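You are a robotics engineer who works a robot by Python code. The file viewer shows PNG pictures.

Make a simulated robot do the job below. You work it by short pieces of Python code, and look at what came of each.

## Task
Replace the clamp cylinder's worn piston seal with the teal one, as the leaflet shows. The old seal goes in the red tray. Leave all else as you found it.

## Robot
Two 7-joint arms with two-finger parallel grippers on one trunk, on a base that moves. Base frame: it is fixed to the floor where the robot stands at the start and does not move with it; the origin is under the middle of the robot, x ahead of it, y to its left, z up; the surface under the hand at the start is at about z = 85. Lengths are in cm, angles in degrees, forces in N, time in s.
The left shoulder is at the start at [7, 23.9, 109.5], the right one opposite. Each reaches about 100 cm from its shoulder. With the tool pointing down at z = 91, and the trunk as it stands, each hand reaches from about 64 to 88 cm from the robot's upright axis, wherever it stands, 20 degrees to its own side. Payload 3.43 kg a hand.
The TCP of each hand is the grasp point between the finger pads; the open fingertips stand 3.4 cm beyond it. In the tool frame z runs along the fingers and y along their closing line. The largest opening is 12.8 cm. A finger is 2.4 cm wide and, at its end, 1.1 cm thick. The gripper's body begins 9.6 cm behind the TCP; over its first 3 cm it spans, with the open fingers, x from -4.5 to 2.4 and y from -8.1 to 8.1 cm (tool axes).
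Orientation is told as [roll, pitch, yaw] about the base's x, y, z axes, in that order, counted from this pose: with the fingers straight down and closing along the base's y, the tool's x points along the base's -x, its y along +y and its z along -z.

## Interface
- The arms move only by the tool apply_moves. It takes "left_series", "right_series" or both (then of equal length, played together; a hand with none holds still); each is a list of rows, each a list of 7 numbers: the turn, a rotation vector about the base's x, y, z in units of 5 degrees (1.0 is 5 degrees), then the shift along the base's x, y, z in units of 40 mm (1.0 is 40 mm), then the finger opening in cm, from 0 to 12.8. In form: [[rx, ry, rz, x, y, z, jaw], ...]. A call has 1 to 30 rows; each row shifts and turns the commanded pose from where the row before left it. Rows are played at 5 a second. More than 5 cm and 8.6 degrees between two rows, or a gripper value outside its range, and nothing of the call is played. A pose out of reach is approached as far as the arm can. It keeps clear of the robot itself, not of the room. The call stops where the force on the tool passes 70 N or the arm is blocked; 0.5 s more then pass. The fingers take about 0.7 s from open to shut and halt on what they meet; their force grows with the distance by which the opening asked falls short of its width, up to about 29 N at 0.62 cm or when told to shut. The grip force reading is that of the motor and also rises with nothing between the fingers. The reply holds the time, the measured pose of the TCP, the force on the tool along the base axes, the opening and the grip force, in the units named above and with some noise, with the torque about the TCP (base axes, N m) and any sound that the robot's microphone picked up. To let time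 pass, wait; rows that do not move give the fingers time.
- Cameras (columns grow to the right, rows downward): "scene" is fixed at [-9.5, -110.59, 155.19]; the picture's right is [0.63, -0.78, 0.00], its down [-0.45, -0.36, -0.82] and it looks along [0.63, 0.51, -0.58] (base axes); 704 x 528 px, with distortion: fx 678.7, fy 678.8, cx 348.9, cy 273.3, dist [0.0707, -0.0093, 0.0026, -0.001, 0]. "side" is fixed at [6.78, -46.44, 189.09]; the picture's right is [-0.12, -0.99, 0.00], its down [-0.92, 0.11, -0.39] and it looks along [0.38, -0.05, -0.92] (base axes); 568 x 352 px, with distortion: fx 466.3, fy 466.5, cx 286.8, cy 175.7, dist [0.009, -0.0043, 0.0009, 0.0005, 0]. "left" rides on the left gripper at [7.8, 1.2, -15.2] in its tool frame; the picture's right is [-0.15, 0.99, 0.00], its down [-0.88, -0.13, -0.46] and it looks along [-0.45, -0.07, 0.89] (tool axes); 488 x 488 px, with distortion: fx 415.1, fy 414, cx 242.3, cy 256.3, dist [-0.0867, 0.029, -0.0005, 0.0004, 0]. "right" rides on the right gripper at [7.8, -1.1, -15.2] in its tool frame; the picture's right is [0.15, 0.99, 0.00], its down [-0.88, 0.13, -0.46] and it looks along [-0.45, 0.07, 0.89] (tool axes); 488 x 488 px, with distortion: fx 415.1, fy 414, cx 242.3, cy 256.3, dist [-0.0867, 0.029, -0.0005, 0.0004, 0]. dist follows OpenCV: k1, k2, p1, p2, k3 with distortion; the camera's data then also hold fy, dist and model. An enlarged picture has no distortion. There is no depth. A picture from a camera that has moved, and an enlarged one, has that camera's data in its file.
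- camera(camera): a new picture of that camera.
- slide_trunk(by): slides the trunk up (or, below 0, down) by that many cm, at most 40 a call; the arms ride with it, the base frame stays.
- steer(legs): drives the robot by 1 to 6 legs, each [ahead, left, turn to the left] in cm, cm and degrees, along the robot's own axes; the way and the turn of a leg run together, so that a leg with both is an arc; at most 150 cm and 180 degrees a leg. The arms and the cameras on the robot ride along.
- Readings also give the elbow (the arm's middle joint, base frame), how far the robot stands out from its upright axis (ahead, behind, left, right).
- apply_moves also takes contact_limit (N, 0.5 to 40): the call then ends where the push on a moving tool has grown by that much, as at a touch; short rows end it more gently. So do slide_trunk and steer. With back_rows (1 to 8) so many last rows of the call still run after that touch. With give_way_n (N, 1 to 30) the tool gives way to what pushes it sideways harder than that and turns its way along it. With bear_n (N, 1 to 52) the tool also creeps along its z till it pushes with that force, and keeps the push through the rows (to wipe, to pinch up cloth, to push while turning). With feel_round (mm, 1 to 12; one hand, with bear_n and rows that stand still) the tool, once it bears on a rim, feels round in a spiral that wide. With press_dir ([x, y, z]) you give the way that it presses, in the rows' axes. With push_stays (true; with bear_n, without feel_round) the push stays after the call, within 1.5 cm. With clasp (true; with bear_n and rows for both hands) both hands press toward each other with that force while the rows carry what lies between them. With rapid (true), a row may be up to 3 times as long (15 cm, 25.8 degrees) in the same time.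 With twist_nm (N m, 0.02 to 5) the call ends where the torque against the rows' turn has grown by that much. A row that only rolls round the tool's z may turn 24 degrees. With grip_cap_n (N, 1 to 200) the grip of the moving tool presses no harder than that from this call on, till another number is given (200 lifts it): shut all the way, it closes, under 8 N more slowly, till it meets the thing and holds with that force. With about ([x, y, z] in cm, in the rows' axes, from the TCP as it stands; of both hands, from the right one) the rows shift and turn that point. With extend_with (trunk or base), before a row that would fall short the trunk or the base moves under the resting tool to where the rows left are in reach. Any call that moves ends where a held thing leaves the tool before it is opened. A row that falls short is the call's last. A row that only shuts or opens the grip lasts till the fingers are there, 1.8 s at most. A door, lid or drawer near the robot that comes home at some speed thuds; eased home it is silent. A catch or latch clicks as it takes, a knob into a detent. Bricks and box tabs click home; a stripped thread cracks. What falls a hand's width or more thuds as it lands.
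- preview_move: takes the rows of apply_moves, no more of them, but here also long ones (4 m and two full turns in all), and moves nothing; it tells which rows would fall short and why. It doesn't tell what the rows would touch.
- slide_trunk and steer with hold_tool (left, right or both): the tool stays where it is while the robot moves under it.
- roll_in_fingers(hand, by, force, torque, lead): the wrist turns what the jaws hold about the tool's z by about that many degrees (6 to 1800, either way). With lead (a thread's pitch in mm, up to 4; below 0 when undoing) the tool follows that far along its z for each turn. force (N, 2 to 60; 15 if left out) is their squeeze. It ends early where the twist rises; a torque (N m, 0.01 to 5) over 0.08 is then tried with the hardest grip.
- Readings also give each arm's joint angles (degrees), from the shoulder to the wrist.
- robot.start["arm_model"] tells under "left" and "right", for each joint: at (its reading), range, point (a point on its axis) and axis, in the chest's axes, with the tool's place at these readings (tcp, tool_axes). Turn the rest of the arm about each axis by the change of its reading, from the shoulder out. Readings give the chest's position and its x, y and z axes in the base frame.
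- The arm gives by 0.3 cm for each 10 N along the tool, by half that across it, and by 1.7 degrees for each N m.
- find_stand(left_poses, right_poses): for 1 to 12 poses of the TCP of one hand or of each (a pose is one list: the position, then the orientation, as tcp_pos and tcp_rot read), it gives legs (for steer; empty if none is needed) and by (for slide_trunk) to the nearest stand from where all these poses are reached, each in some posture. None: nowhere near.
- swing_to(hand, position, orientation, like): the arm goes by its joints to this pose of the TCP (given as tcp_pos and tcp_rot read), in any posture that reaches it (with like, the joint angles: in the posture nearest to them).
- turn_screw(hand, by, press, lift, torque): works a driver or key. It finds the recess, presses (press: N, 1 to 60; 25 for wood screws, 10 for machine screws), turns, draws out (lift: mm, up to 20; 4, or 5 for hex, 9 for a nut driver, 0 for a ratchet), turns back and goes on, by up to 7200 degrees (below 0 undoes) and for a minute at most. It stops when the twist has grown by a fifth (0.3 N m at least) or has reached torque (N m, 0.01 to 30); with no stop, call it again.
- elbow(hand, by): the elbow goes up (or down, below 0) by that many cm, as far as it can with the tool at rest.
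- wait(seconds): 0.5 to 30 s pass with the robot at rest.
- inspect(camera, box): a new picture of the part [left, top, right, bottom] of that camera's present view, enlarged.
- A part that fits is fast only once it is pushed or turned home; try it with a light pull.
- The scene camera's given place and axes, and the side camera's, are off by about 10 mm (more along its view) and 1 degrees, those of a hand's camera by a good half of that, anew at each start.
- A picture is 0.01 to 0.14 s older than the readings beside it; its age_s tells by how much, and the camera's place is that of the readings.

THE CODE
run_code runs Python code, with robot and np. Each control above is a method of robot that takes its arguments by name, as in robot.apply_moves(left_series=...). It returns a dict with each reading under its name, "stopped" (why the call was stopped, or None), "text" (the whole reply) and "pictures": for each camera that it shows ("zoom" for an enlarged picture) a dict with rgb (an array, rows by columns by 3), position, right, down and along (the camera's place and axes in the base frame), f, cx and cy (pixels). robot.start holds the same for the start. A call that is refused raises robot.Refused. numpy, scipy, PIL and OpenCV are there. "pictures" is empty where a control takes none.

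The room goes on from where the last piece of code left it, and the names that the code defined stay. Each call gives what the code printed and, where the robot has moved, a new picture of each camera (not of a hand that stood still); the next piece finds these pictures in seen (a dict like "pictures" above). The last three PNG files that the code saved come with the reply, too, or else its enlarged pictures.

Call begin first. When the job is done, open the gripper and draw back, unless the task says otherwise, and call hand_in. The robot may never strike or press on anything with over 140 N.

Request:
begin()

```text
The code runs in /workdir/runs/start0.
time_s: 0.0
left_tcp_pos: [55.18, -10.01, 110.56]
left_tcp_rot: [0.1, 0.1, 0.0]
left_contact_force: [0.3, 0.5, -0.2]
left_torque: [0.0, -0.01, -0.06]
left_grip_width: 12.81
left_finger_force: 0.1
left_joint angles: [107.0, 0.6, -73.9, 78.8, -75.8, 108.6, -97.1]
left_elbow: [47.88, 21.48, 123.06]
right_tcp_pos: [40.06, -47.76, 114.85]
right_tcp_rot: [0.0, 0.0, -0.1]
right_contact_force: [-0.6, -0.3, 0.4]
right_torque: [0.02, -0.03, 0.03]
right_grip_width: 12.78
right_finger_force: 0.0
right_joint angles: [5.1, 124.7, 13.1, 110.1, 128.8, -93.4, 23.8]
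right_elbow: [8.03, -58.47, 134.59]
trunk travel left (down, up): [-57.5, 36.5]
robot x, y, heading: [0.17, 0.03, -0.0]
stands out: [59.7, 29.9, 30.3, 67.6]
chest position: [0.46, -0.24, 109.52]
chest axes: [[1.0, 0.0, -0.0033], [0.0, 1.0, 0.0021], [0.0033, -0.0021, 1.0]]
at 0 s; pictures: scene, right, left, side
```

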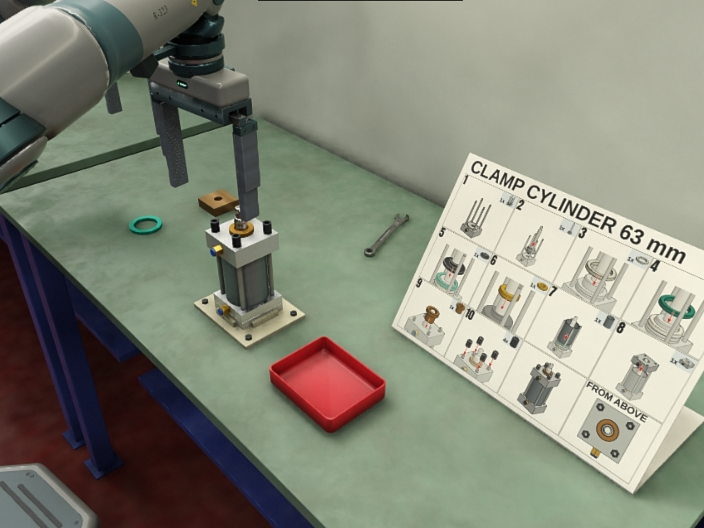

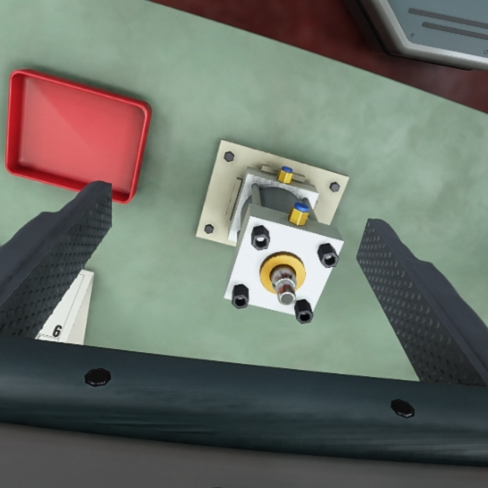

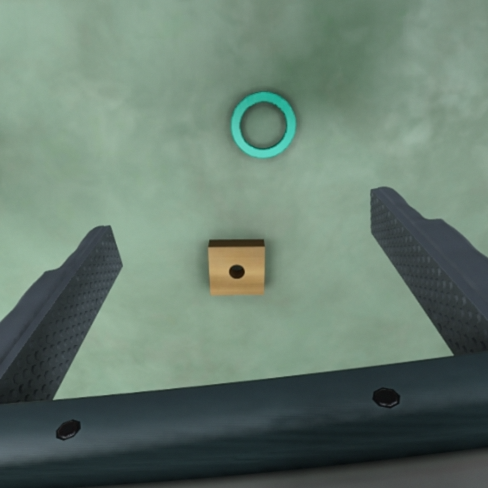

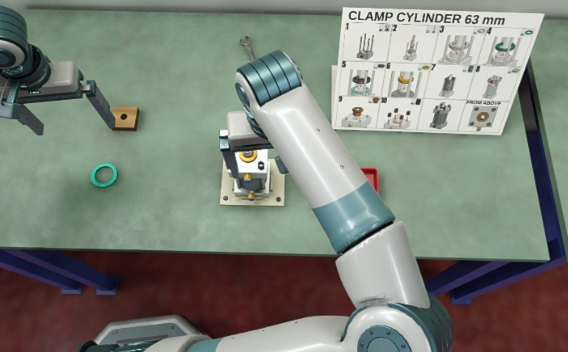

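```python
from PIL import Image
def save(p,name): Image.fromarray(p['rgb']).save(name)
r=robot.inspect(camera='scene',box=[390,140,704,500]); print(r['text']); save(r['pictures']['zoom'],'a.png'); print(r['pictures']['zoom']['rgb'].shape)
r=robot.inspect(camera='side',box=[325,0,550,145]); save(r['pictures']['zoom'],'b.png')
r=robot.inspect(camera='scene',box=[180,180,320,360]); save(r['pictures']['zoom'],'c.png')
print(robot.start.keys()); print(robot.start['arm_model'])
```

```text
1.47 times; it has an f, cx and cy of its own
(525, 704, 3)
dict_keys(['stopped', 'text', 'time_s', 'left_tcp_pos', 'left_tcp_rot', 'left_contact_force', 'left_torque', 'left_grip_width', 'left_finger_force', 'left_joint angles', 'left_elbow', 'right_tcp_pos', 'right_tcp_rot', 'right_contact_force', 'right_torque', 'right_grip_width', 'right_finger_force', 'right_joint angles', 'right_elbow', 'trunk travel left (down, up)', 'robot x, y, heading', 'stands out', 'chest position', 'chest axes', 'pictures', 'arm_model'])
{'left': {'at': [107.03, 0.61, -73.93, 78.76, -75.76, 108.57, -97.09], 'range': [[-66.0, 170.0], [-23.0, 147.0], [-147.0, 147.0], [2.0, 144.0], [-164.0, 164.0], [-115.0, 115.0], [-172.0, 172.0]], 'point': [[6.64, 16.56, 0.02], [6.64, 24.17, 0.01], [18.92, 24.32, 3.81], [47.33, 21.53, 13.57], [51.67, 12.05, 17.81], [54.31, -9.46, 25.18], [54.34, -9.47, 19.68]], 'axis': [[0.0, -1.0, 0.0021], [-0.296, 0.002, 0.9552], [-0.9551, -0.0113, -0.296], [0.2873, -0.2788, -0.9164], [-0.1154, 0.9397, -0.3221], [0.9923, 0.1236, 0.0051], [-0.0055, 0.0031, 1.0]], 'slides': [False, False, False, False, False, False, False], 'tcp': [54.44, -9.53, 1.58], 'tool_axes': [[-1.0, -0.0001, -0.0055], [-0.0001, 1.0, -0.0031], [0.0055, -0.0031, -1.0]]}, 'right': {'at': [5.13, 124.7, 13.1, 110.09, 128.76, -93.42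, 23.82], 'range': [[-66.0, 170.0], [-23.0, 147.0], [-147.0, 147.0], [2.0, 144.0], [-164.0, 164.0], [-115.0, 115.0], [-172.0, 172.0]], 'point': [[6.64, -16.1, 0.09], [6.64, -23.71, 0.11], [5.97, -34.26, 7.42], [7.49, -58.46, 25.37], [18.23, -56.48, 28.1], [39.12, -47.24, 29.55], [39.15, -47.26, 24.05]], 'axis': [[0.0, -1.0, 0.0021], [-0.9957, -0.0002, -0.0926], [-0.0527, -0.8209, 0.5686], [-0.2999, 0.5561, 0.7751], [0.9127, 0.4037, 0.0634], [0.4042, -0.9146, 0.0049], [0.0055, -0.003, -1.0]], 'slides': [False, False, False, False, False, False, False], 'tcp': [39.25, -47.31, 5.95], 'tool_axes': [[-1.0, -0.0003, -0.0055], [-0.0003, 1.0, -0.003], [0.0055, -0.003, -1.0]]}}
at 0 s; pictures: a.png, b.png, c.png
```

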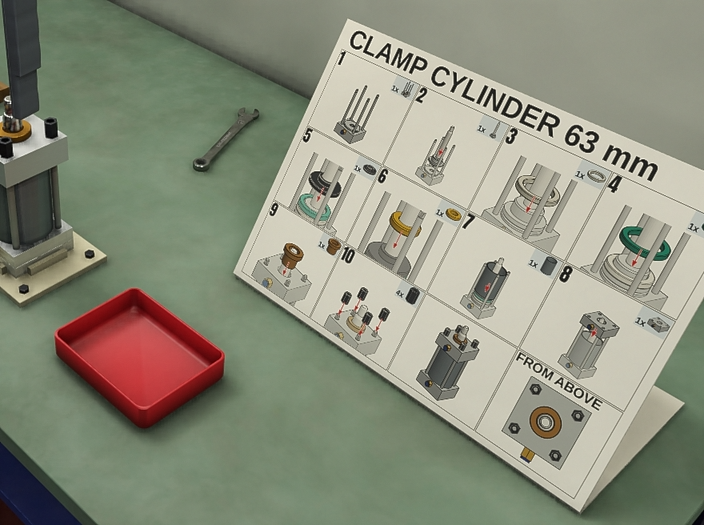

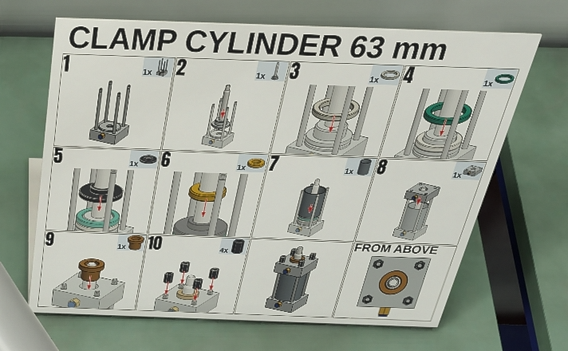

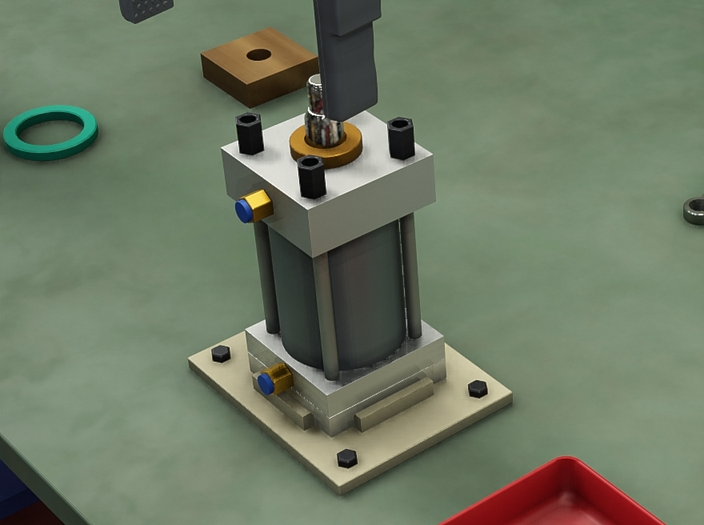

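```python
r=robot.inspect(camera='side',box=[338,18,440,96]); save(r['pictures']['zoom'],'a.png');print(r['text'])
r=robot.inspect(camera='side',box=[435,18,540,100]); save(r['pictures']['zoom'],'b.png')
r=robot.inspect(camera='side',box=[335,60,440,135]); save(r['pictures']['zoom'],'c.png')
```

```text
4.50 times; it has an f, cx and cy of its own
at 0 s; pictures: a.png, b.png, c.png
```

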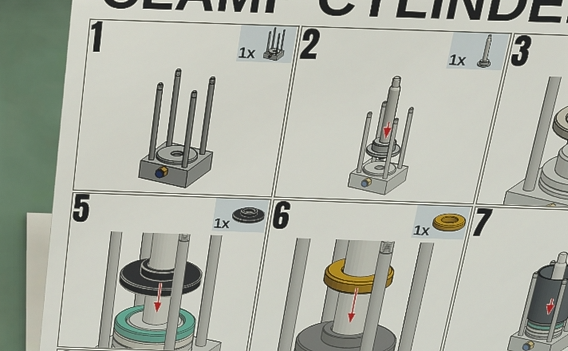

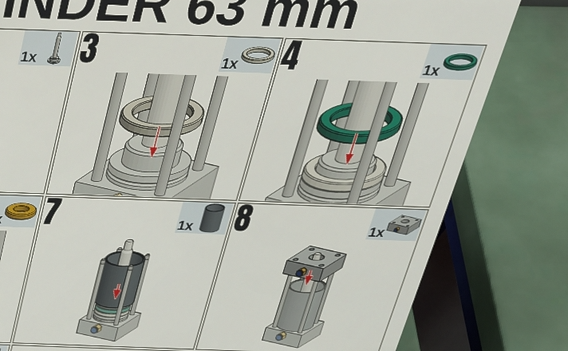

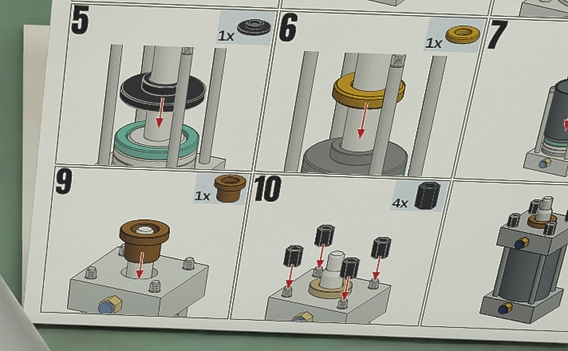

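```python
r=robot.inspect(camera='scene',box=[440,170,580,275]); save(r['pictures']['zoom'],'a.png');print(r['text'])
r=robot.inspect(camera='scene',box=[560,215,704,345]); save(r['pictures']['zoom'],'b.png')
r=robot.inspect(camera='scene',box=[395,230,560,395]); save(r['pictures']['zoom'],'c.png')
```

```text
5.01 times; it has an f, cx and cy of its own
at 0 s; pictures: a.png, b.png, c.png
```

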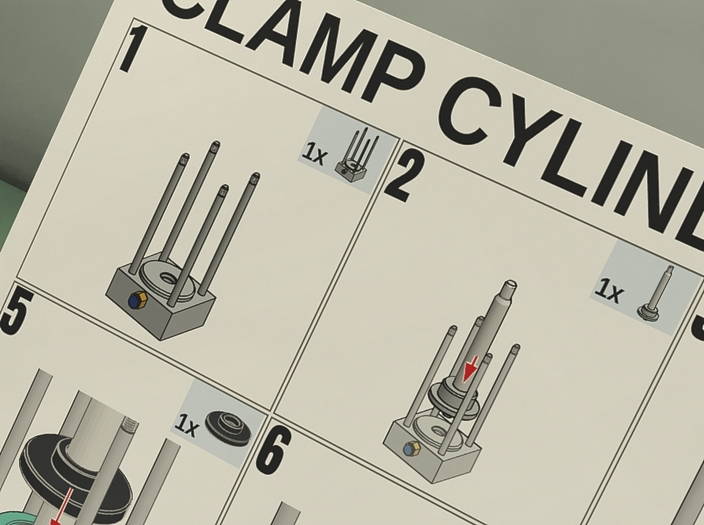

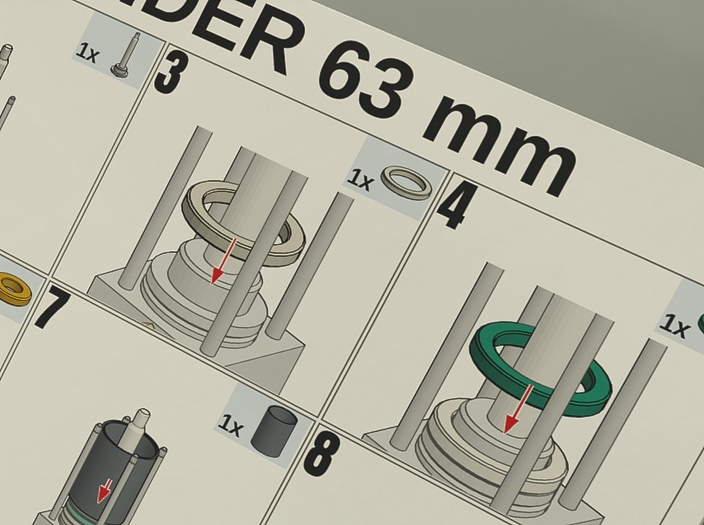

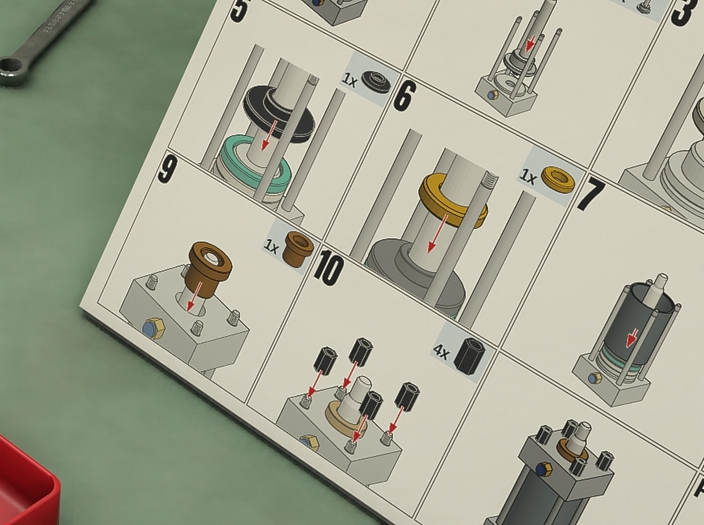

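```python
import cv2
from scipy.spatial.transform import Rotation as Rot
for k,p in robot.start['pictures'].items():
    print(k,{a:(b if a!='rgb' else b.shape) for a,b in p.items()})
r=robot.inspect(camera='right',box=[185,125,365,335]); save(r['pictures']['zoom'],'a.png');print(r['text']); print({a:b for a,b in r['pictures']['zoom'].items() if a!='rgb'})
r=robot.inspect(camera='left',box=[160,80,340,310]); save(r['pictures']['zoom'],'b.png')
r=robot.inspect(camera='scene',box=[530,340,670,480]); save(r['pictures']['zoom'],'c.png')
```

```text
scene {'position': array([  -9.5 , -110.59,  155.19]), 'right': array([ 0.628 , -0.7782,  0.    ]), 'down': array([-0.4504, -0.3634, -0.8155]), 'along': array([ 0.6347,  0.5121, -0.5788]), 'f': 678.7, 'cx': 348.9, 'cy': 273.3, 'fy': 678.8, 'dist': array([ 0.0707, -0.0093,  0.0026, -0.001 ,  0.    ]), 'model': 'radial', 'age_s': 0.081, 'rgb': (528, 704, 3)}
right {'position': array([ 32.21, -48.79, 130.08]), 'right': array([-0.1466,  0.9892,  0.001 ]), 'down': array([0.8805, 0.1301, 0.4559]), 'along': array([ 0.4508,  0.0677, -0.8901]), 'f': 415.1, 'cx': 242.3, 'cy': 256.3, 'fy': 414.0, 'dist': array([-0.0867,  0.029 , -0.0005,  0.0004,  0.    ]), 'model': 'radial', 'age_s': 0.039, 'rgb': (488, 488, 3)}
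left {'position': array([ 47.41,  -8.99, 125.79]), 'right': array([ 1.455e-01,  9.893e-01, -2.000e-04]), 'down': array([ 0.8814, -0.1296,  0.4543]), 'along': array([ 0.4494, -0.0662, -0.8908]), 'f': 415.1, 'cx': 242.3, 'cy': 256.3, 'fy': 414.0, 'dist': array([-0.0867,  0.029 , -0.0005,  0.0004,  0.    ]), 'model': 'radial', 'age_s': 0.034, 'rgb': (488, 488, 3)}
side {'position': array([  6.78, -46.44, 189.09]), 'right': array([-0.1234, -0.9924,  0.    ]), 'down': array([-0.9158,  0.1139, -0.3852]), 'along': array([ 0.3823, -0.0475, -0.9228]), 'f': 466.3, 'cx': 286.8, 'cy': 175.7, 'fy': 466.5, 'dist': array([ 0.009 , -0.0043,  0.0009,  0.0005,  0.    ]), 'model': 'radial', 'age_s': 0.084, 'rgb': (352, 568, 3)}
2.29 times; it has an f, cx and cy of its own
{'position': array([ 32.21, -48.79, 130.08]), 'right': array([-0.1466,  0.9892,  0.001 ]), 'down': array([0.8805, 0.1301, 0.4559]), 'along': array([ 0.4508,  0.0677, -0.8901]), 'f': 949.4, 'cx': 167.6, 'cy': 305.5, 'age_s': 0.039}
at 0 s; pictures: a.png, b.png, c.png
```

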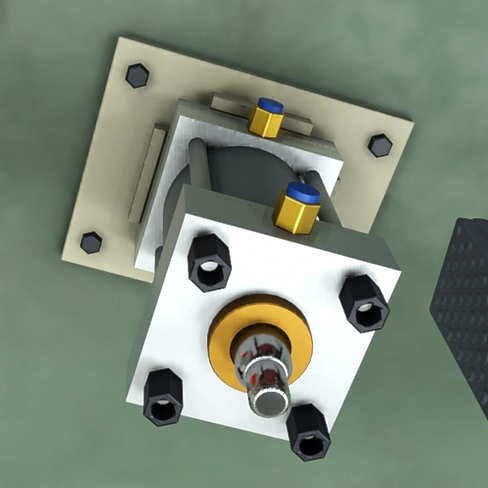

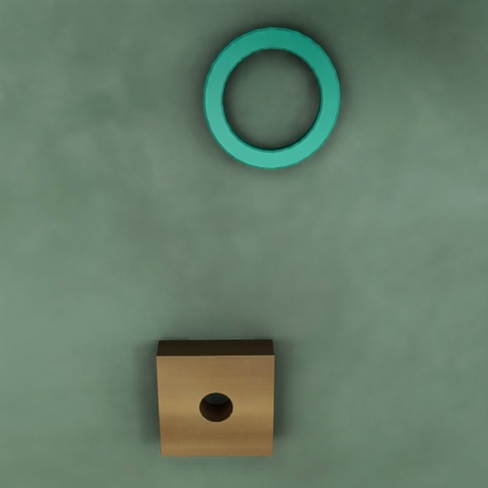

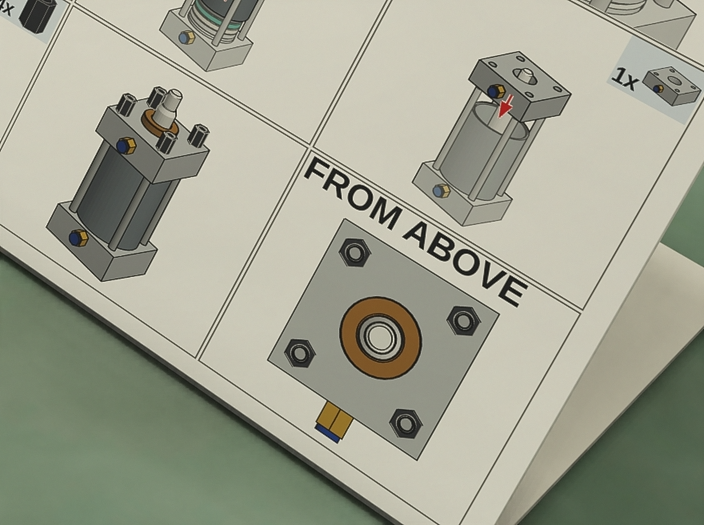

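```python
np.set_printoptions(precision=2,suppress=True,linewidth=160)
def Kof(p): return np.array([[p['f'],0,p['cx']],[0,p.get('fy',p['f']),p['cy']],[0,0,1.]])
def Rof(p):
    M=np.array([p['right'],p['down'],p['along']],float).T
    U,S,Vt=np.linalg.svd(M); return U@Vt
def norm_pts(p,uv):
    uv=np.array(uv,float).reshape(-1,1,2)
    d=p.get('dist',None)
    if d is None: d=np.zeros(5)
    return cv2.undistortPointsIter(uv,Kof(p),np.array(d,float),None,None,(3,50,1e-9)).reshape(-1,2)
def ray(p,u,v):
    n=norm_pts(p,[u,v])[0]
    d=Rof(p)@np.array([n[0],n[1],1.]); return np.array(p['position'],float),d/np.linalg.norm(d)
def atz(p,u,v,z):
    o,d=ray(p,u,v); return o+d*(z-o[2])/d[2]
def proj(p,X):
    X=np.array(X,float).reshape(-1,3); c=(X-p['position'])@Rof(p)
    d=p.get('dist',None)
    if d is None: d=np.zeros(5)
    uv,_=cv2.projectPoints(c,np.zeros(3),np.zeros(3),Kof(p),np.array(d,float)); return uv.reshape(-1,2)
def tri(obs):
    A=np.zeros((3,3));b=np.zeros(3);rs=[]
    for p,u,v in obs:
        o,d=ray(p,u,v);M=np.eye(3)-np.outer(d,d);A+=M;b+=M@o;rs.append((o,M))
    X=np.linalg.solve(A,b); return X,[round(float(np.linalg.norm(M@(X-o))),3) for o,M in rs]
S=robot.start['pictures']
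print('seal',tri([(S['scene'],145,224),(S['side'],104,175),(S['left'],264,124)]))
print('block',tri([(S['scene'],218,198),(S['side'],124,117),(S['left'],237,271)]))
print('rodtop',tri([(S['scene'],238,208),(S['right'],287,298)]))
print('bolt',tri([(S['scene'],249,337),(S['side'],280,199),(S['right'],229,156)]))
print('bolt',tri([(S['scene'],205,301),(S['side'],225,198),(S['right'],335,187)]))
print('bolt',tri([(S['scene'],293,313),(S['right'],209,229)]))
print('nut',tri([(S['scene'],236,237),(S['right'],261,241)]))
for n,uv in dict(edgeL=(0,247),edgeR=(545,260),backR=(522,60),backL=(30,10),spanner=(246,42),leafL=(334,129),leafR=(503,136),tray=(378,170)).items(): print(n,atz(S['side'],*uv,85))
for uv in [(270,367),(325,336),(386,379),(331,420)]: print('tray',atz(S['scene'],*uv,88))
for uv in [(404,217),(369,252)]: print('spanner',atz(S['scene'],*uv,85.3))
```

```text
seal (array([54.42, -8.18, 86.19]), [0.149, 0.593, 0.464])
block (array([ 69.15, -12.96,  87.12]), [0.18, 0.7, 0.558])
rodtop (array([ 47.81, -43.3 , 105.2 ]), [0.144, 0.144])
bolt (array([ 42.84, -48.98,  87.12]), [0.275, 0.678, 0.452])
bolt (array([ 44.65, -36.77,  86.99]), [0.179, 0.583, 0.412])
bolt (array([ 51.41, -49.78,  86.56]), [0.074, 0.074])
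nut (array([ 44.87, -45.59, 102.54]), [0.157, 0.157])
edgeL [40.58 14.95 85.  ]
edgeR [  22.47 -106.72   85.  ]
backR [  75.6  -118.76   85.  ]
backL [109.42  14.17  85.  ]
spanner [ 90.78 -45.58  85.  ]
leafL [ 61.1 -65.2  85. ]
leafR [  53.93 -106.81   85.  ]
tray [ 48.66 -73.98  85.  ]
tray [ 39.12 -56.88  88.  ]
tray [ 49.17 -58.61  88.  ]
tray [ 47.56 -71.23  88.  ]
tray [ 36.95 -70.11  88.  ]
spanner [ 89.36 -45.08  85.3 ]
spanner [ 74.82 -47.36  85.3 ]
at 0 s; pictures: none, as the robot has not moved
```

```python
R0=np.diag([-1.,1,-1])
def rpy2R(r): return Rot.from_euler('xyz',r,degrees=True).as_matrix()@R0
def R2rpy(R): return Rot.from_matrix(R@R0.T).as_euler('xyz',degrees=True)
L=[robot.wait(seconds=0.5) for i in range(6)]
for r in L: print(r['right_tcp_pos'],r['right_tcp_rot'],r['right_contact_force'],r['right_torque'],r['right_grip_width'],r['robot x, y, heading'],r['chest position'])
r=robot.camera(camera='right'); print(r.keys(), r['text'], r['pictures']['right']['position'])
poses=[[48,-43.3,92,0,0,-8],[48,-43.3,122,0,0,-8],[69,-13,89,0,0,-8],[69,-13,115,0,0,-8],[54,-8,88,0,0,-8],[43,-64,90,0,0,-8],[65,-40,88,0,0,-8],[48,-43.3,92,0,0,82],[48,-43.3,122,0,0,82]]
print(robot.find_stand(right_poses=poses))
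```

```text
[40.06, -47.72, 114.83] [0.0, 0.0, -0.1] [0.0, -0.4, 0.4] [0.01, -0.03, 0.01] 12.78 [0.17, 0.03, -0.0] [0.46, -0.24, 109.52]
[40.06, -47.72, 114.83] [0.0, 0.0, -0.1] [-0.2, 0.2, 0.2] [-0.02, -0.02, -0.01] 12.78 [0.17, 0.03, -0.0] [0.46, -0.24, 109.52]
[40.06, -47.72, 114.83] [0.0, 0.0, -0.1] [0.6, -0.8, 0.5] [-0.01, 0.0, 0.0] 12.78 [0.17, 0.03, -0.0] [0.46, -0.24, 109.52]
[40.06, -47.72, 114.83] [0.0, 0.0, -0.1] [1.5, -0.3, -0.6] [-0.04, 0.03, 0.02] 12.78 [0.17, 0.03, -0.0] [0.46, -0.24, 109.52]
[40.06, -47.72, 114.83] [0.0, 0.0, -0.1] [-0.3, -0.1, 0.1] [0.0, -0.01, 0.0] 12.78 [0.17, 0.03, -0.0] [0.46, -0.24, 109.52]
[40.06, -47.72, 114.83] [0.0, 0.0, -0.1] [0.0, 0.1, 0.4] [0.02, 0.01, 0.0] 12.78 [0.17, 0.03, -0.0] [0.46, -0.24, 109.52]
dict_keys(['stopped', 'text', 'taken', 'pictures']) taken [ 32.22 -48.76 130.06]
{'stopped': None, 'text': 'legs: [[7.5, 7.5, 0.0]]\nby: 0.0', 'legs': [[7.5, 7.5, 0.0]], 'by': 0.0, 'pictures': {}}
at 3 s; pictures: scene, side
```

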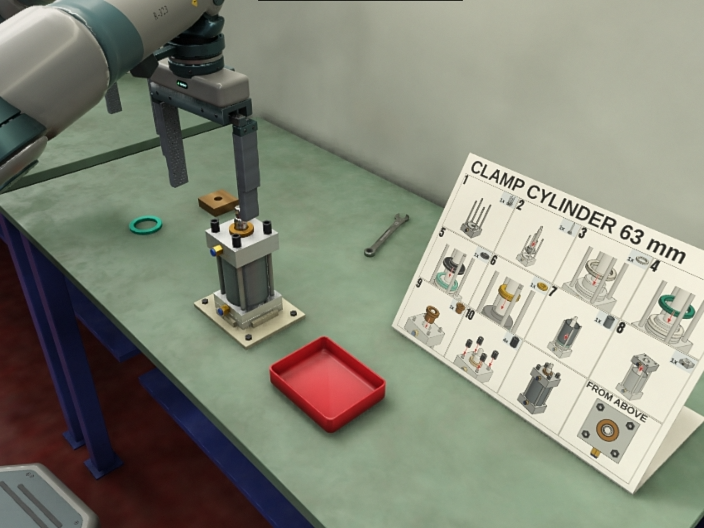

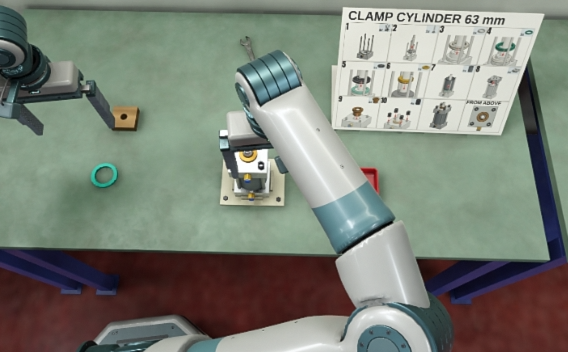

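```python
from scipy.optimize import least_squares
AM=robot.start['arm_model']
def fk(hand,q,full=False):
    m=AM[hand]; T=np.eye(4); pts=[]
    for i in range(7):
        a=np.array(m['axis'][i]);a=a/np.linalg.norm(a);p=np.array(m['point'][i])
        pts.append(T[:3,:3]@p+T[:3,3])
        Ri=Rot.from_rotvec(a*np.radians(q[i]-m['at'][i])).as_matrix()
        Ti=np.eye(4);Ti[:3,:3]=Ri;Ti[:3,3]=p-Ri@p
        T=T@Ti
    tcp=T[:3,:3]@np.array(m['tcp'])+T[:3,3]; R=T[:3,:3]@np.array(m['tool_axes']).T
    return (tcp,R,np.array(pts)) if full else (tcp,R)
def ik(hand,pos,R,chest,q0=None,w=0.3):
    m=AM[hand]; rg=np.array(m['range']); mid=rg.mean(1); half=(rg[:,1]-rg[:,0])/2
    if q0 is None: q0=m['at']
    def f(q):
        t,Rr=fk(hand,q)
        return np.r_[(t+chest-pos),Rot.from_matrix(Rr@R.T).as_rotvec()*57,w*((q-mid)/half)**5]
    s=least_squares(f,np.clip(q0,rg[:,0]+.1,rg[:,1]-.1),bounds=(rg[:,0],rg[:,1]))
    return s.x,np.linalg.norm(s.fun[:6]),np.min(half-abs(s.x-mid))
for h in [10,18,25,32]:
    print('trunk',h)
    for P in poses:
        q,e,mg=ik('right',np.array(P[:3]),rpy2R(P[3:]),np.array([0.46,-0.24,109.52+h]))
        print(P,q.round(0),round(e,2),round(mg,1), (fk('right',q,True)[2][3]+[0.46,-0.24,109.52+h]).round(0))
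```

```text
trunk 10
[48, -43.3, 92, 0, 0, -8] [-43. 123.  17. 118. 100. -53.  50.] 0.0 23.4 [ 26. -59. 135.]
[48, -43.3, 122, 0, 0, -8] [-18. 125.  32. 105. 125. -90.  38.] 0.0 21.9 [ 18. -58. 144.]
[69, -13, 89, 0, 0, -8] [-66. 147.  50. 101. 107. -57.  64.] 12.11 0.0 [ 42. -45. 133.]
[69, -13, 115, 0, 0, -8] [-66. 147.  80.  89. 110. -91.  62.] 7.48 0.0 [ 42. -45. 135.]
[54, -8, 88, 0, 0, -8] [-66. 147.  52. 120.  96. -56.  87.] 10.11 0.0 [ 42. -45. 133.]
[43, -64, 90, 0, 0, -8] [-12. 101. -10. 101.  97. -67.  18.] 0.0 42.9 [ 12. -66. 126.]
[65, -40, 88, 0, 0, -8] [-66. 141.  31.  86. 118. -52.  35.] 0.01 0.4 [ 39. -50. 131.]
[48, -43.3, 92, 0, 0, 82] [-43. 123.  17. 118. 100. -53. -40.] 0.0 23.4 [ 26. -59. 135.]
[48, -43.3, 122, 0, 0, 82] [-18. 125.  32. 105. 125. -90. -52.] 0.0 21.9 [ 18. -58. 144.]
trunk 18
[48, -43.3, 92, 0, 0, -8] [-54. 128.  14. 116.  93. -40.  55.] 0.0 12.2 [ 31. -57. 141.]
[48, -43.3, 122, 0, 0, -8] [-22. 121.  29. 112. 118. -83.  42.] 0.0 25.8 [ 19. -60. 148.]
[69, -13, 89, 0, 0, -8] [-66. 147.  42. 103. 105. -49.  65.] 16.02 0.0 [ 42. -45. 141.]
[69, -13, 115, 0, 0, -8] [-66. 147.  70.  92. 110. -80.  63.] 7.43 0.0 [ 42. -45. 142.]
[54, -8, 88, 0, 0, -8] [-66. 147.  43. 121.  91. -48.  88.] 14.35 0.0 [ 42. -45. 141.]
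[43, -64, 90, 0, 0, -8] [ 45.  88. -66.  98.  85. -70.  19.] 0.0 45.0 [ 11. -67. 125.]
[65, -40, 88, 0, 0, -8] [-66. 147.  17.  89. 127. -36.  30.] 3.22 0.0 [ 42. -46. 140.]
[48, -43.3, 92, 0, 0, 82] [-54. 128.  14. 116.  93. -40. -35.] 0.0 12.2 [ 31. -57. 141.]
[48, -43.3, 122, 0, 0, 82] [-22. 121.  29. 112. 118. -83. -48.] 0.0 25.8 [ 19. -60. 148.]
trunk 25
[48, -43.3, 92, 0, 0, -8] [-64. 133.  12. 111.  88. -30.  61.] 0.01 1.6 [ 35. -55. 145.]
[48, -43.3, 122, 0, 0, -8] [-27. 119.  26. 116. 112. -75.  45.] 0.0 27.6 [ 20. -61. 153.]
[69, -13, 89, 0, 0, -8] [-66. 147.  36. 106. 102. -42.  66.] 20.15 0.0 [ 42. -46. 147.]
[69, -13, 115, 0, 0, -8] [-66. 147.  62.  96. 109. -71.  63.] 8.5 0.0 [ 42. -45. 149.]
[54, -8, 88, 0, 0, -8] [-66. 147.  37. 122.  87. -41.  89.] 18.75 0.0 [ 42. -46. 147.]
[43, -64, 90, 0, 0, -8] [ 37.  83. -65.  93.  82. -63.  18.] 0.0 50.9 [ 13. -66. 129.]
[65, -40, 88, 0, 0, -8] [-66. 147.  12.  93. 126. -29.  32.] 8.65 0.0 [ 42. -47. 147.]
[48, -43.3, 92, 0, 0, 82] [-64. 133.  12. 111.  88. -30. -29.] 0.01 1.6 [ 35. -55. 145.]
[48, -43.3, 122, 0, 0, 82] [-27. 119.  26. 116. 112. -75. -45.] 0.0 27.6 [ 20. -61. 153.]
trunk 32
[48, -43.3, 92, 0, 0, -8] [-66. 144.   0. 111.  87. -14.  68.] 4.73 0.0 [ 40. -49. 153.]
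[48, -43.3, 122, 0, 0, -8] [-34. 120.  22. 118. 106. -66.  47.] 0.0 25.5 [ 22. -60. 159.]
[69, -13, 89, 0, 0, -8] [-66. 147.  31. 107. 100. -36.  67.] 24.82 0.0 [ 42. -46. 154.]
[69, -13, 115, 0, 0, -8] [-66. 147.  54.  99. 108. -62.  64.] 10.54 0.0 [ 42. -45. 155.]
[54, -8, 88, 0, 0, -8] [-66. 147.  31. 122.  83. -36.  90.] 23.66 0.0 [ 42. -46. 154.]
[43, -64, 90, 0, 0, -8] [ 30.  77. -62.  86.  79. -58.  17.] 0.0 56.7 [ 15. -65. 132.]
[65, -40, 88, 0, 0, -8] [-66. 147.   9.  97. 123. -23.  35.] 14.5 0.0 [ 41. -47. 154.]
[48, -43.3, 92, 0, 0, 82] [-66. 144.   0. 111.  87. -14. -22.] 4.73 0.0 [ 40. -49. 153.]
[48, -43.3, 122, 0, 0, 82] [-34. 120.  22. 118. 106. -66. -43.] 0.0 25.5 [ 22. -60. 159.]
at 3 s; pictures: none, as the robot has not moved
```

```python
for h in [12,18,25,32]:
    print('trunk',h)
    for P in poses:
        q,e,mg=ik('right',np.array(P[:3]),rpy2R(P[3:]),np.array([0.46,-0.24,109.52+h]),q0=[80,45,-80,100,80,-70,40])
        print(P,q.round(0),round(e,2),round(mg,1), (fk('right',q,True)[2][3]+[0.46,-0.24,109.52+h]).round(0))
```

```text
trunk 12
[48, -43.3, 92, 0, 0, -8] [ 85.  74. -94. 118.  85. -83.  52.] 0.0 26.0 [ 22. -64. 120.]
[48, -43.3, 122, 0, 0, -8] [ 140.   66. -116.  107.  115. -104.   48.] 0.0 11.4 [ 21. -62. 136.]
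[69, -13, 89, 0, 0, -8] [ 86.  24. -99.  79.  89. -79.  63.] 0.0 35.5 [ 47. -38. 119.]
[69, -13, 115, 0, 0, -8] [ 114.   21. -106.   74.  113.  -90.   58.] 0.0 25.4 [ 45. -37. 138.]
[54, -8, 88, 0, 0, -8] [  86.   27. -101.  108.   83.  -79.   91.] 0.0 35.5 [ 47. -40. 119.]
[43, -64, 90, 0, 0, -8] [-16.  98.  -6. 101.  94. -67.  18.] 0.0 43.5 [ 12. -66. 127.]
[65, -40, 88, 0, 0, -8] [ 83.  52. -95.  86.  87. -79.  42.] 0.0 35.8 [ 36. -56. 118.]
[48, -43.3, 92, 0, 0, 82] [ 85.  74. -94. 118.  85. -83. -38.] 0.0 26.0 [ 22. -64. 120.]
[48, -43.3, 122, 0, 0, 82] [ 140.   66. -116.  107.  115. -104.  -42.] 0.0 11.4 [ 21. -62. 136.]
trunk 18
[48, -43.3, 92, 0, 0, -8] [ 73.  73. -90. 116.  79. -78.  52.] 0.0 28.2 [ 22. -64. 123.]
[48, -43.3, 122, 0, 0, -8] [ 132.   69. -113.  112.  109. -100.   50.] 0.0 15.1 [ 21. -63. 139.]
[69, -13, 89, 0, 0, -8] [ 80.  23. -96.  76.  83. -78.  62.] 0.0 37.3 [ 47. -38. 120.]
[69, -13, 115, 0, 0, -8] [ 108.   23. -105.   78.  108.  -87.   60.] 0.0 28.4 [ 46. -38. 140.]
[54, -8, 88, 0, 0, -8] [  78.   26. -100.  105.   76.  -78.   90.] 0.0 36.7 [ 46. -40. 119.]
[43, -64, 90, 0, 0, -8] [ 45.  88. -66.  98.  85. -70.  19.] 0.0 45.0 [ 11. -67. 125.]
[65, -40, 88, 0, 0, -8] [ 75.  50. -91.  82.  82. -76.  41.] 0.0 38.9 [ 36. -55. 120.]
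[48, -43.3, 92, 0, 0, 82] [ 73.  73. -90. 116.  79. -78. -38.] 0.0 28.2 [ 22. -64. 123.]
[48, -43.3, 122, 0, 0, 82] [ 132.   69. -113.  112.  109. -100.  -40.] 0.0 15.1 [ 21. -63. 139.]
trunk 25
[48, -43.3, 92, 0, 0, -8] [ 61.  70. -85. 111.  72. -73.  52.] 0.0 32.6 [ 23. -63. 126.]
[48, -43.3, 122, 0, 0, -8] [ 120.   72. -108.  116.  103.  -95.   51.] 0.0 19.7 [ 21. -64. 142.]
[69, -13, 89, 0, 0, -8] [ 72.  21. -93.  70.  77. -75.  59.] 0.0 39.5 [ 46. -36. 122.]
[69, -13, 115, 0, 0, -8] [ 101.   24. -103.   80.  101.  -84.   63.] 0.0 31.3 [ 47. -38. 142.]
[54, -8, 88, 0, 0, -8] [ 69.  25. -98. 100.  68. -77.  86.] 0.0 37.7 [ 45. -39. 120.]
[43, -64, 90, 0, 0, -8] [ 37.  83. -65.  93.  82. -63.  18.] 0.0 50.9 [ 13. -66. 129.]
[65, -40, 88, 0, 0, -8] [ 66.  48. -87.  77.  78. -72.  38.] 0.0 42.5 [ 36. -53. 122.]
[48, -43.3, 92, 0, 0, 82] [ 61.  70. -85. 111.  72. -73. -38.] 0.0 32.6 [ 23. -63. 126.]
[48, -43.3, 122, 0, 0, 82] [ 120.   72. -108.  116.  103.  -95.  -39.] 0.0 19.7 [ 21. -64. 142.]
trunk 32
[48, -43.3, 92, 0, 0, -8] [ 50.  66. -80. 105.  67. -69.  50.] 0.0 38.9 [ 23. -62. 129.]
[48, -43.3, 122, 0, 0, -8] [ 106.   74. -103.  118.   95.  -90.   52.] 0.0 24.7 [ 21. -64. 145.]
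[69, -13, 89, 0, 0, -8] [ 64.  18. -89.  62.  71. -73.  54.] 0.0 40.7 [ 45. -34. 124.]
[69, -13, 115, 0, 0, -8] [  93.   24. -101.   80.   95.  -81.   63.] 0.0 33.7 [ 47. -39. 143.]
[54, -8, 88, 0, 0, -8] [ 60.  24. -95.  93.  62. -76.  82.] 0.0 39.4 [ 42. -38. 121.]
[43, -64, 90, 0, 0, -8] [ 30.  77. -62.  86.  79. -58.  17.] 0.0 56.7 [ 15. -65. 132.]
[65, -40, 88, 0, 0, -8] [ 58.  43. -82.  68.  74. -69.  34.] 0.0 46.2 [ 36. -51. 125.]
[48, -43.3, 92, 0, 0, 82] [ 50.  66. -80. 105.  67. -69. -40.] 0.0 38.9 [ 23. -62. 129.]
[48, -43.3, 122, 0, 0, 82] [ 106.   74. -103.  118.   95.  -90.  -38.] 0.0 24.7 [ 21. -64. 145.]
at 3 s; pictures: none, as the robot has not moved
```

```python
ST={}
def upd(r):
    if 'right_tcp_pos' in r: ST.update({k:v for k,v in r.items() if k not in('pictures',)})
    return r
def show(r=None,hand='right'):
    r=r or ST
    print(hand[0],'t',r['time_s'],'pos',r[hand+'_tcp_pos'],'rot',r[hand+'_tcp_rot'],'F',r[hand+'_contact_force'],'T',r[hand+'_torque'],'w',r[hand+'_grip_width'],'gf',r[hand+'_finger_force'],'stop',r['stopped'], [ (k,r[k]) for k in r if 'sound' in k or 'heard' in k])
r=upd(robot.slide_trunk(by=25)); print(r['text'])
r=upd(robot.swing_to(hand='right',position=[44,-44,128],orientation=[0,0,-8],like=[115,72,-106,116,103,-95,51])); print(r['text'])
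```

```text
time_s: 6.8
left_tcp_pos: [55.18, -10.07, 135.56]
left_tcp_rot: [0.1, 0.1, 0.0]
left_contact_force: [0.2, 0.1, -0.8]
left_torque: [-0.03, 0.01, 0.0]
left_grip_width: 12.81
left_finger_force: 0.1
left_joint angles: [107.1, 0.5, -73.7, 78.6, -75.7, 108.9, -97.1]
left_elbow: [47.57, 21.14, 147.64]
right_tcp_pos: [40.06, -47.85, 139.89]
right_tcp_rot: [0.0, 0.0, -0.1]
right_contact_force: [0.1, -0.1, -0.1]
right_torque: [-0.02, -0.02, 0.04]
right_grip_width: 12.78
right_finger_force: 0.2
right_joint angles: [5.2, 124.7, 13.2, 109.9, 128.9, -93.7, 23.8]
right_elbow: [7.66, -58.8, 159.44]
trunk travel left (down, up): [-82.5, 11.5]
robot x, y, heading: [0.17, 0.03, -0.0]
stands out: [59.8, 29.9, 30.3, 67.7]
chest position: [0.44, -0.37, 134.2]
chest axes: [[1.0, 0.0, -0.0034], [0.0, 1.0, 0.0022], [0.0034, -0.0022, 1.0]]
time_s: 13.7
left_tcp_pos: [55.19, -10.1, 135.58]
left_tcp_rot: [0.1, 0.1, 0.0]
left_contact_force: [-0.6, 0.2, -0.4]
left_torque: [-0.02, -0.02, 0.0]
left_grip_width: 12.81
left_finger_force: 0.0
left_joint angles: [106.9, 0.6, -73.7, 78.9, -75.9, 108.8, -96.9]
left_elbow: [47.59, 21.28, 147.97]
right_tcp_pos: [43.95, -43.92, 128.02]
right_tcp_rot: [0.3, -0.1, -8.1]
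right_contact_force: [-0.9, 0.1, -0.5]
right_torque: [0.01, 0.02, 0.04]
right_grip_width: 12.78
right_finger_force: 0.1
right_joint angles: [120.3, 75.6, -95.6, 119.4, 108.5, -106.6, 54.2]
right_elbow: [19.22, -64.71, 141.02]
trunk travel left (down, up): [-82.5, 11.5]
robot x, y, heading: [0.17, 0.03, -0.0]
stands out: [59.7, 29.9, 30.3, 72.4]
chest position: [0.58, -0.38, 134.49]
chest axes: [[1.0, 0.0, -0.0036], [0.0, 1.0, 0.0022], [0.0036, -0.0022, 1.0]]
at 14 s; pictures: scene, right, left, side
```

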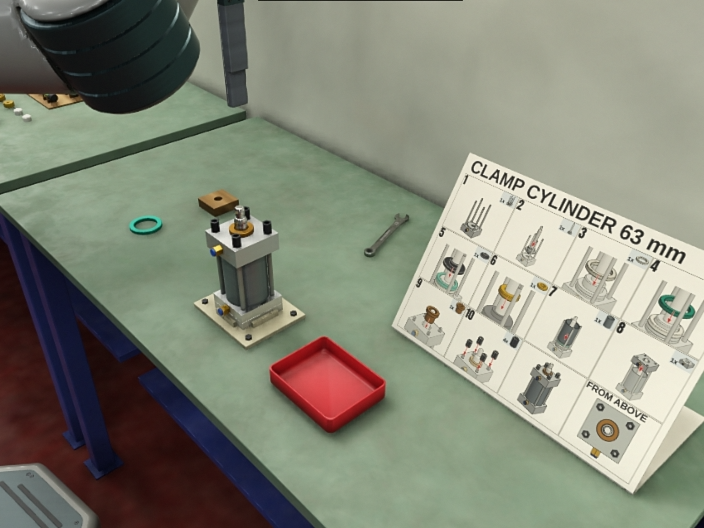

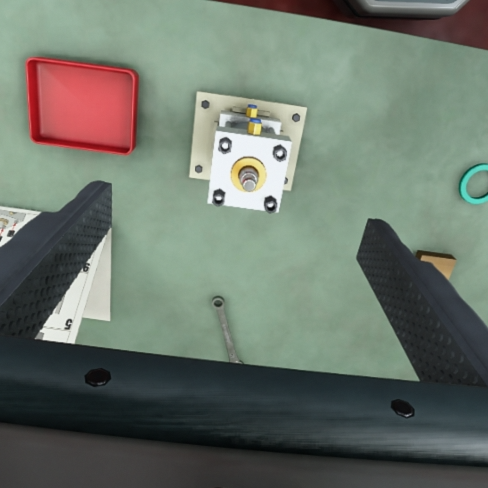

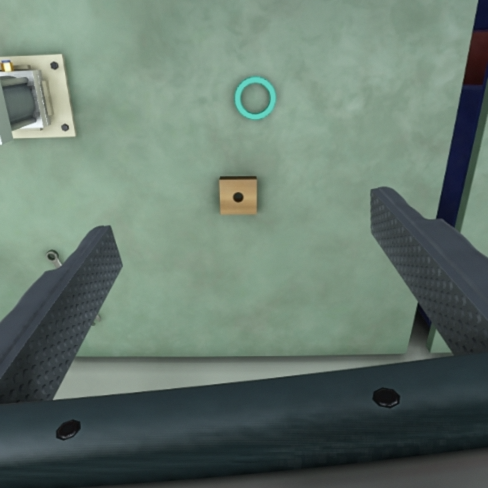

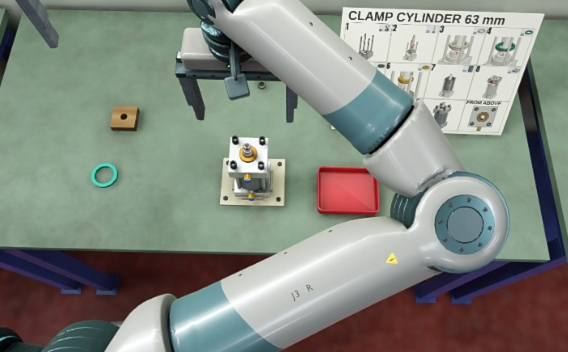

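```python
def zoom(cam,box,name=None):
    p=robot.inspect(camera=cam,box=[int(round(b)) for b in box])['pictures']['zoom']
    if name: save(p,name)
    return p
REF={}
REF['scene_top']=zoom('scene',[185,195,302,283],'a.png')
REF['scene_bot']=zoom('scene',[190,265,307,353],'b.png')
REF['side_top']=zoom('side',[201,128,296,187],'c.png')
REF['side_bot']=zoom('side',[205,152,300,211])
REF['scene']=seen['scene'];REF['side']=seen['side']
def pose(hand='right'): return np.array(ST[hand+'_tcp_pos'],float),rpy2R(ST[hand+'_tcp_rot'])
JAW={'right':12.8,'left':12.8}
def rows_for(dp,rv,jaw,step=2.5,astep=6.,nmin=1):
    n=max(nmin,int(np.ceil(np.linalg.norm(dp)/step-1e-9)),int(np.ceil(np.linalg.norm(rv)/astep-1e-9)))
    return [list(map(float,np.r_[rv/n/5,dp/n/4,jaw])) for i in range(n)]
def play(rows,hand='right',**kw):
    r=None
    for i in range(0,len(rows),30):
        r=upd(robot.apply_moves(**{hand+'_series':rows[i:i+30]},**kw))
        if r['stopped']: print('STOPPED:',r['stopped']); break
    return r
def rel(dp=(0,0,0),rv=(0,0,0),jaw=None,hand='right',step=2.5,astep=6.,still=0,**kw):
    if jaw is not None: JAW[hand]=jaw
    rows=rows_for(np.array(dp,float),np.array(rv,float),JAW[hand],step,astep)+[[0,0,0,0,0,0,JAW[hand]]]*still
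    return play(rows,hand,**kw)
def goto(pos=None,rot=None,jaw=None,hand='right',step=2.5,astep=6.,fix=1,tol=0.025,atol=0.15,**kw):
    p,R=pose(hand)
    pos=p.copy() if pos is None else np.array([p[i] if pos[i] is None else pos[i] for i in range(3)],float)
    Rt=R if rot is None else (rpy2R(rot) if np.ndim(rot)==1 else rot)
    for it in range(fix+1):
        p,R=pose(hand)
        dp=pos-p; rv=np.degrees(Rot.from_matrix(Rt@R.T).as_rotvec())
        if it>0 and np.linalg.norm(dp)<tol and np.linalg.norm(rv)<atol: break
        if it>0 and (np.linalg.norm(dp)>1 or np.linalg.norm(rv)>3): print('far off',dp,rv); break
        r=rel(dp,rv,jaw,hand,step,astep,still=1,**kw)
        if r['stopped']: break
    return r
```

```text
at 14 s; pictures: a.png, b.png, c.png
```

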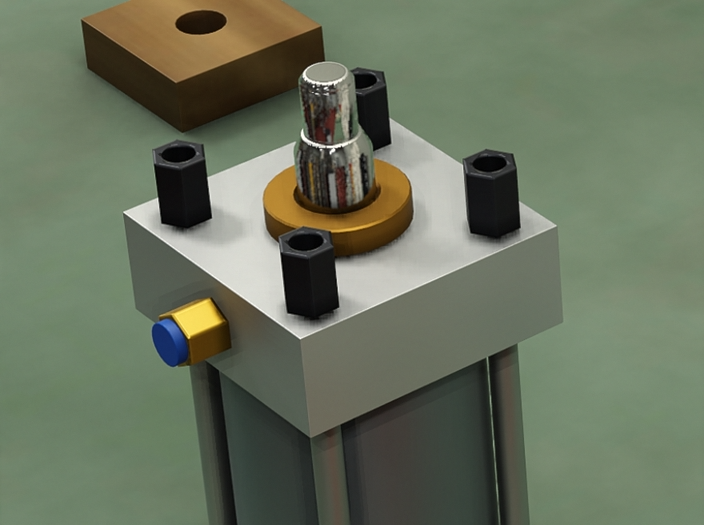

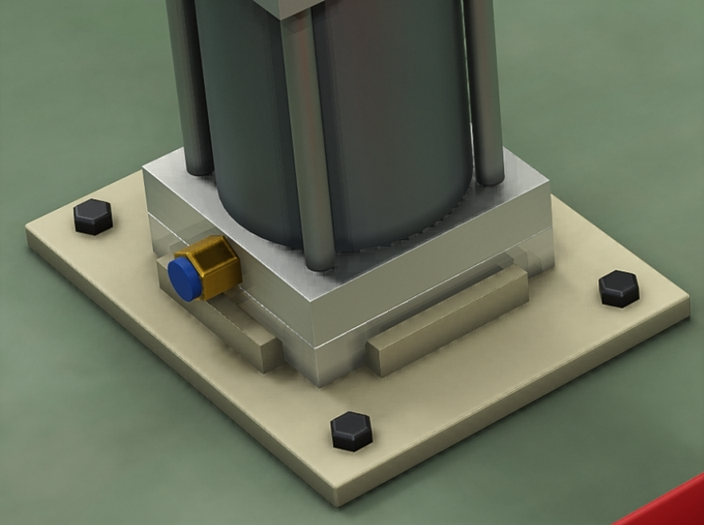

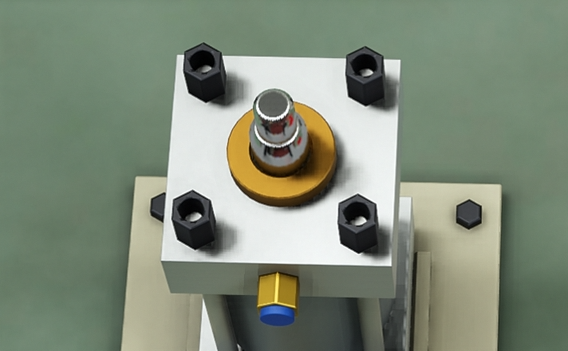

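```python
goto([48,22,132],[0,0,0],hand='left',fix=0); show(hand='left')
def cam(name): return robot.camera(camera=name)['pictures'][name]
def zoom_at(camn,X,half,name=None,full=None):
    "enlarge around world point X with half-size in cm"
    p=full or cam(camn)
    uv=proj(p,X)[0]; d=(np.array(X)-p['position'])@p['along']
    h=max(half*p['f']/d,8); H,W=p['rgb'].shape[:2]
    hw,hh=(h*W/H,h)
    b=[uv[0]-hw,uv[1]-hh,uv[0]+hw,uv[1]+hh]
    b=[max(b[0],0),max(b[1],0),min(b[2],W),min(b[3],H)]
    return zoom(camn,b,name)
C0=np.array([47.8,-43.3,101.])
CAL=[]
def calshot():
    f=cam('right'); z=zoom_at('right',C0,6.2,full=f)
    CAL.append(dict(full=f,z=z,pose=pose())); 
for P,rot in [([47.8,-43.3,116],[0,0,-8]),([47.8,-43.3,112],[0,0,37]),([47.8,-43.3,112],[0,0,82]),([47.8,-43.3,112],[0,0,-53]),([47.8,-43.3,112],[0,0,-98])]:
    goto(P,rot); show(); print(ST['right_joint angles']); calshot()
def sheet(ps,name,cols=3,size=488):
    ims=[cv2.resize(p['rgb'] if isinstance(p,dict) else p,(size,size)) if (p['rgb'] if isinstance(p,dict) else p).shape[0]==(p['rgb'] if isinstance(p,dict) else p).shape[1] else (p['rgb'] if isinstance(p,dict) else p) for p in ps]
    H=max(i.shape[0] for i in ims);W=max(i.shape[1] for i in ims)
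    rows=(len(ims)+cols-1)//cols; out=np.zeros((rows*H,min(cols,len(ims))*W,3),np.uint8)
    for k,i in enumerate(ims): out[k//cols*H:k//cols*H+i.shape[0],k%cols*W:k%cols*W+i.shape[1]]=i
    Image.fromarray(out).save(name)
sheet([c['z'] for c in CAL],'a.png')
```

```text
l t 17.9 pos [47.93, 22.28, 132.09] rot [0.0, -0.1, 0.0] F [0.1, 0.0, 0.5] T [-0.01, -0.02, 0.03] w 12.81 gf 0.0 stop None []
r t 21.1 pos [48.02, -43.44, 116.05] rot [-0.2, 0.0, -8.1] F [-0.1, 0.3, -0.2] T [0.01, -0.01, -0.02] w 12.78 gf 0.0 stop None []
[109.4, 74.3, -104.0, 119.0, 96.6, -91.7, 52.3]
r t 23.8 pos [47.91, -43.24, 111.99] rot [-0.1, 0.0, 37.3] F [1.2, -0.3, -0.3] T [-0.04, 0.0, 0.05] w 12.78 gf 0.0 stop None []
[103.0, 74.8, -103.7, 120.0, 92.0, -87.2, 7.5]
r t 26.4 pos [47.8, -43.28, 112.0] rot [0.0, 0.1, 81.8] F [0.0, 0.6, 0.1] T [0.02, -0.01, 0.0] w 12.78 gf 0.0 stop None []
[106.1, 74.6, -106.2, 119.7, 93.1, -87.2, -37.3]
r t 31.9 pos [47.75, -43.3, 112.03] rot [0.0, 0.1, -52.9] F [0.4, 0.0, -0.2] T [0.01, -0.01, 0.0] w 12.78 gf 0.1 stop None []
[106.8, 74.6, -107.1, 119.8, 93.2, -87.0, 97.4]
r t 34.7 pos [47.8, -43.08, 111.98] rot [-0.1, 0.0, -98.1] F [0.5, -0.8, 0.5] T [0.0, 0.01, 0.03] w 12.78 gf 0.0 stop None []
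[105.1, 74.5, -105.8, 119.9, 92.8, -86.9, 142.7]
at 35 s; pictures: scene, right, left, side, a.png
```

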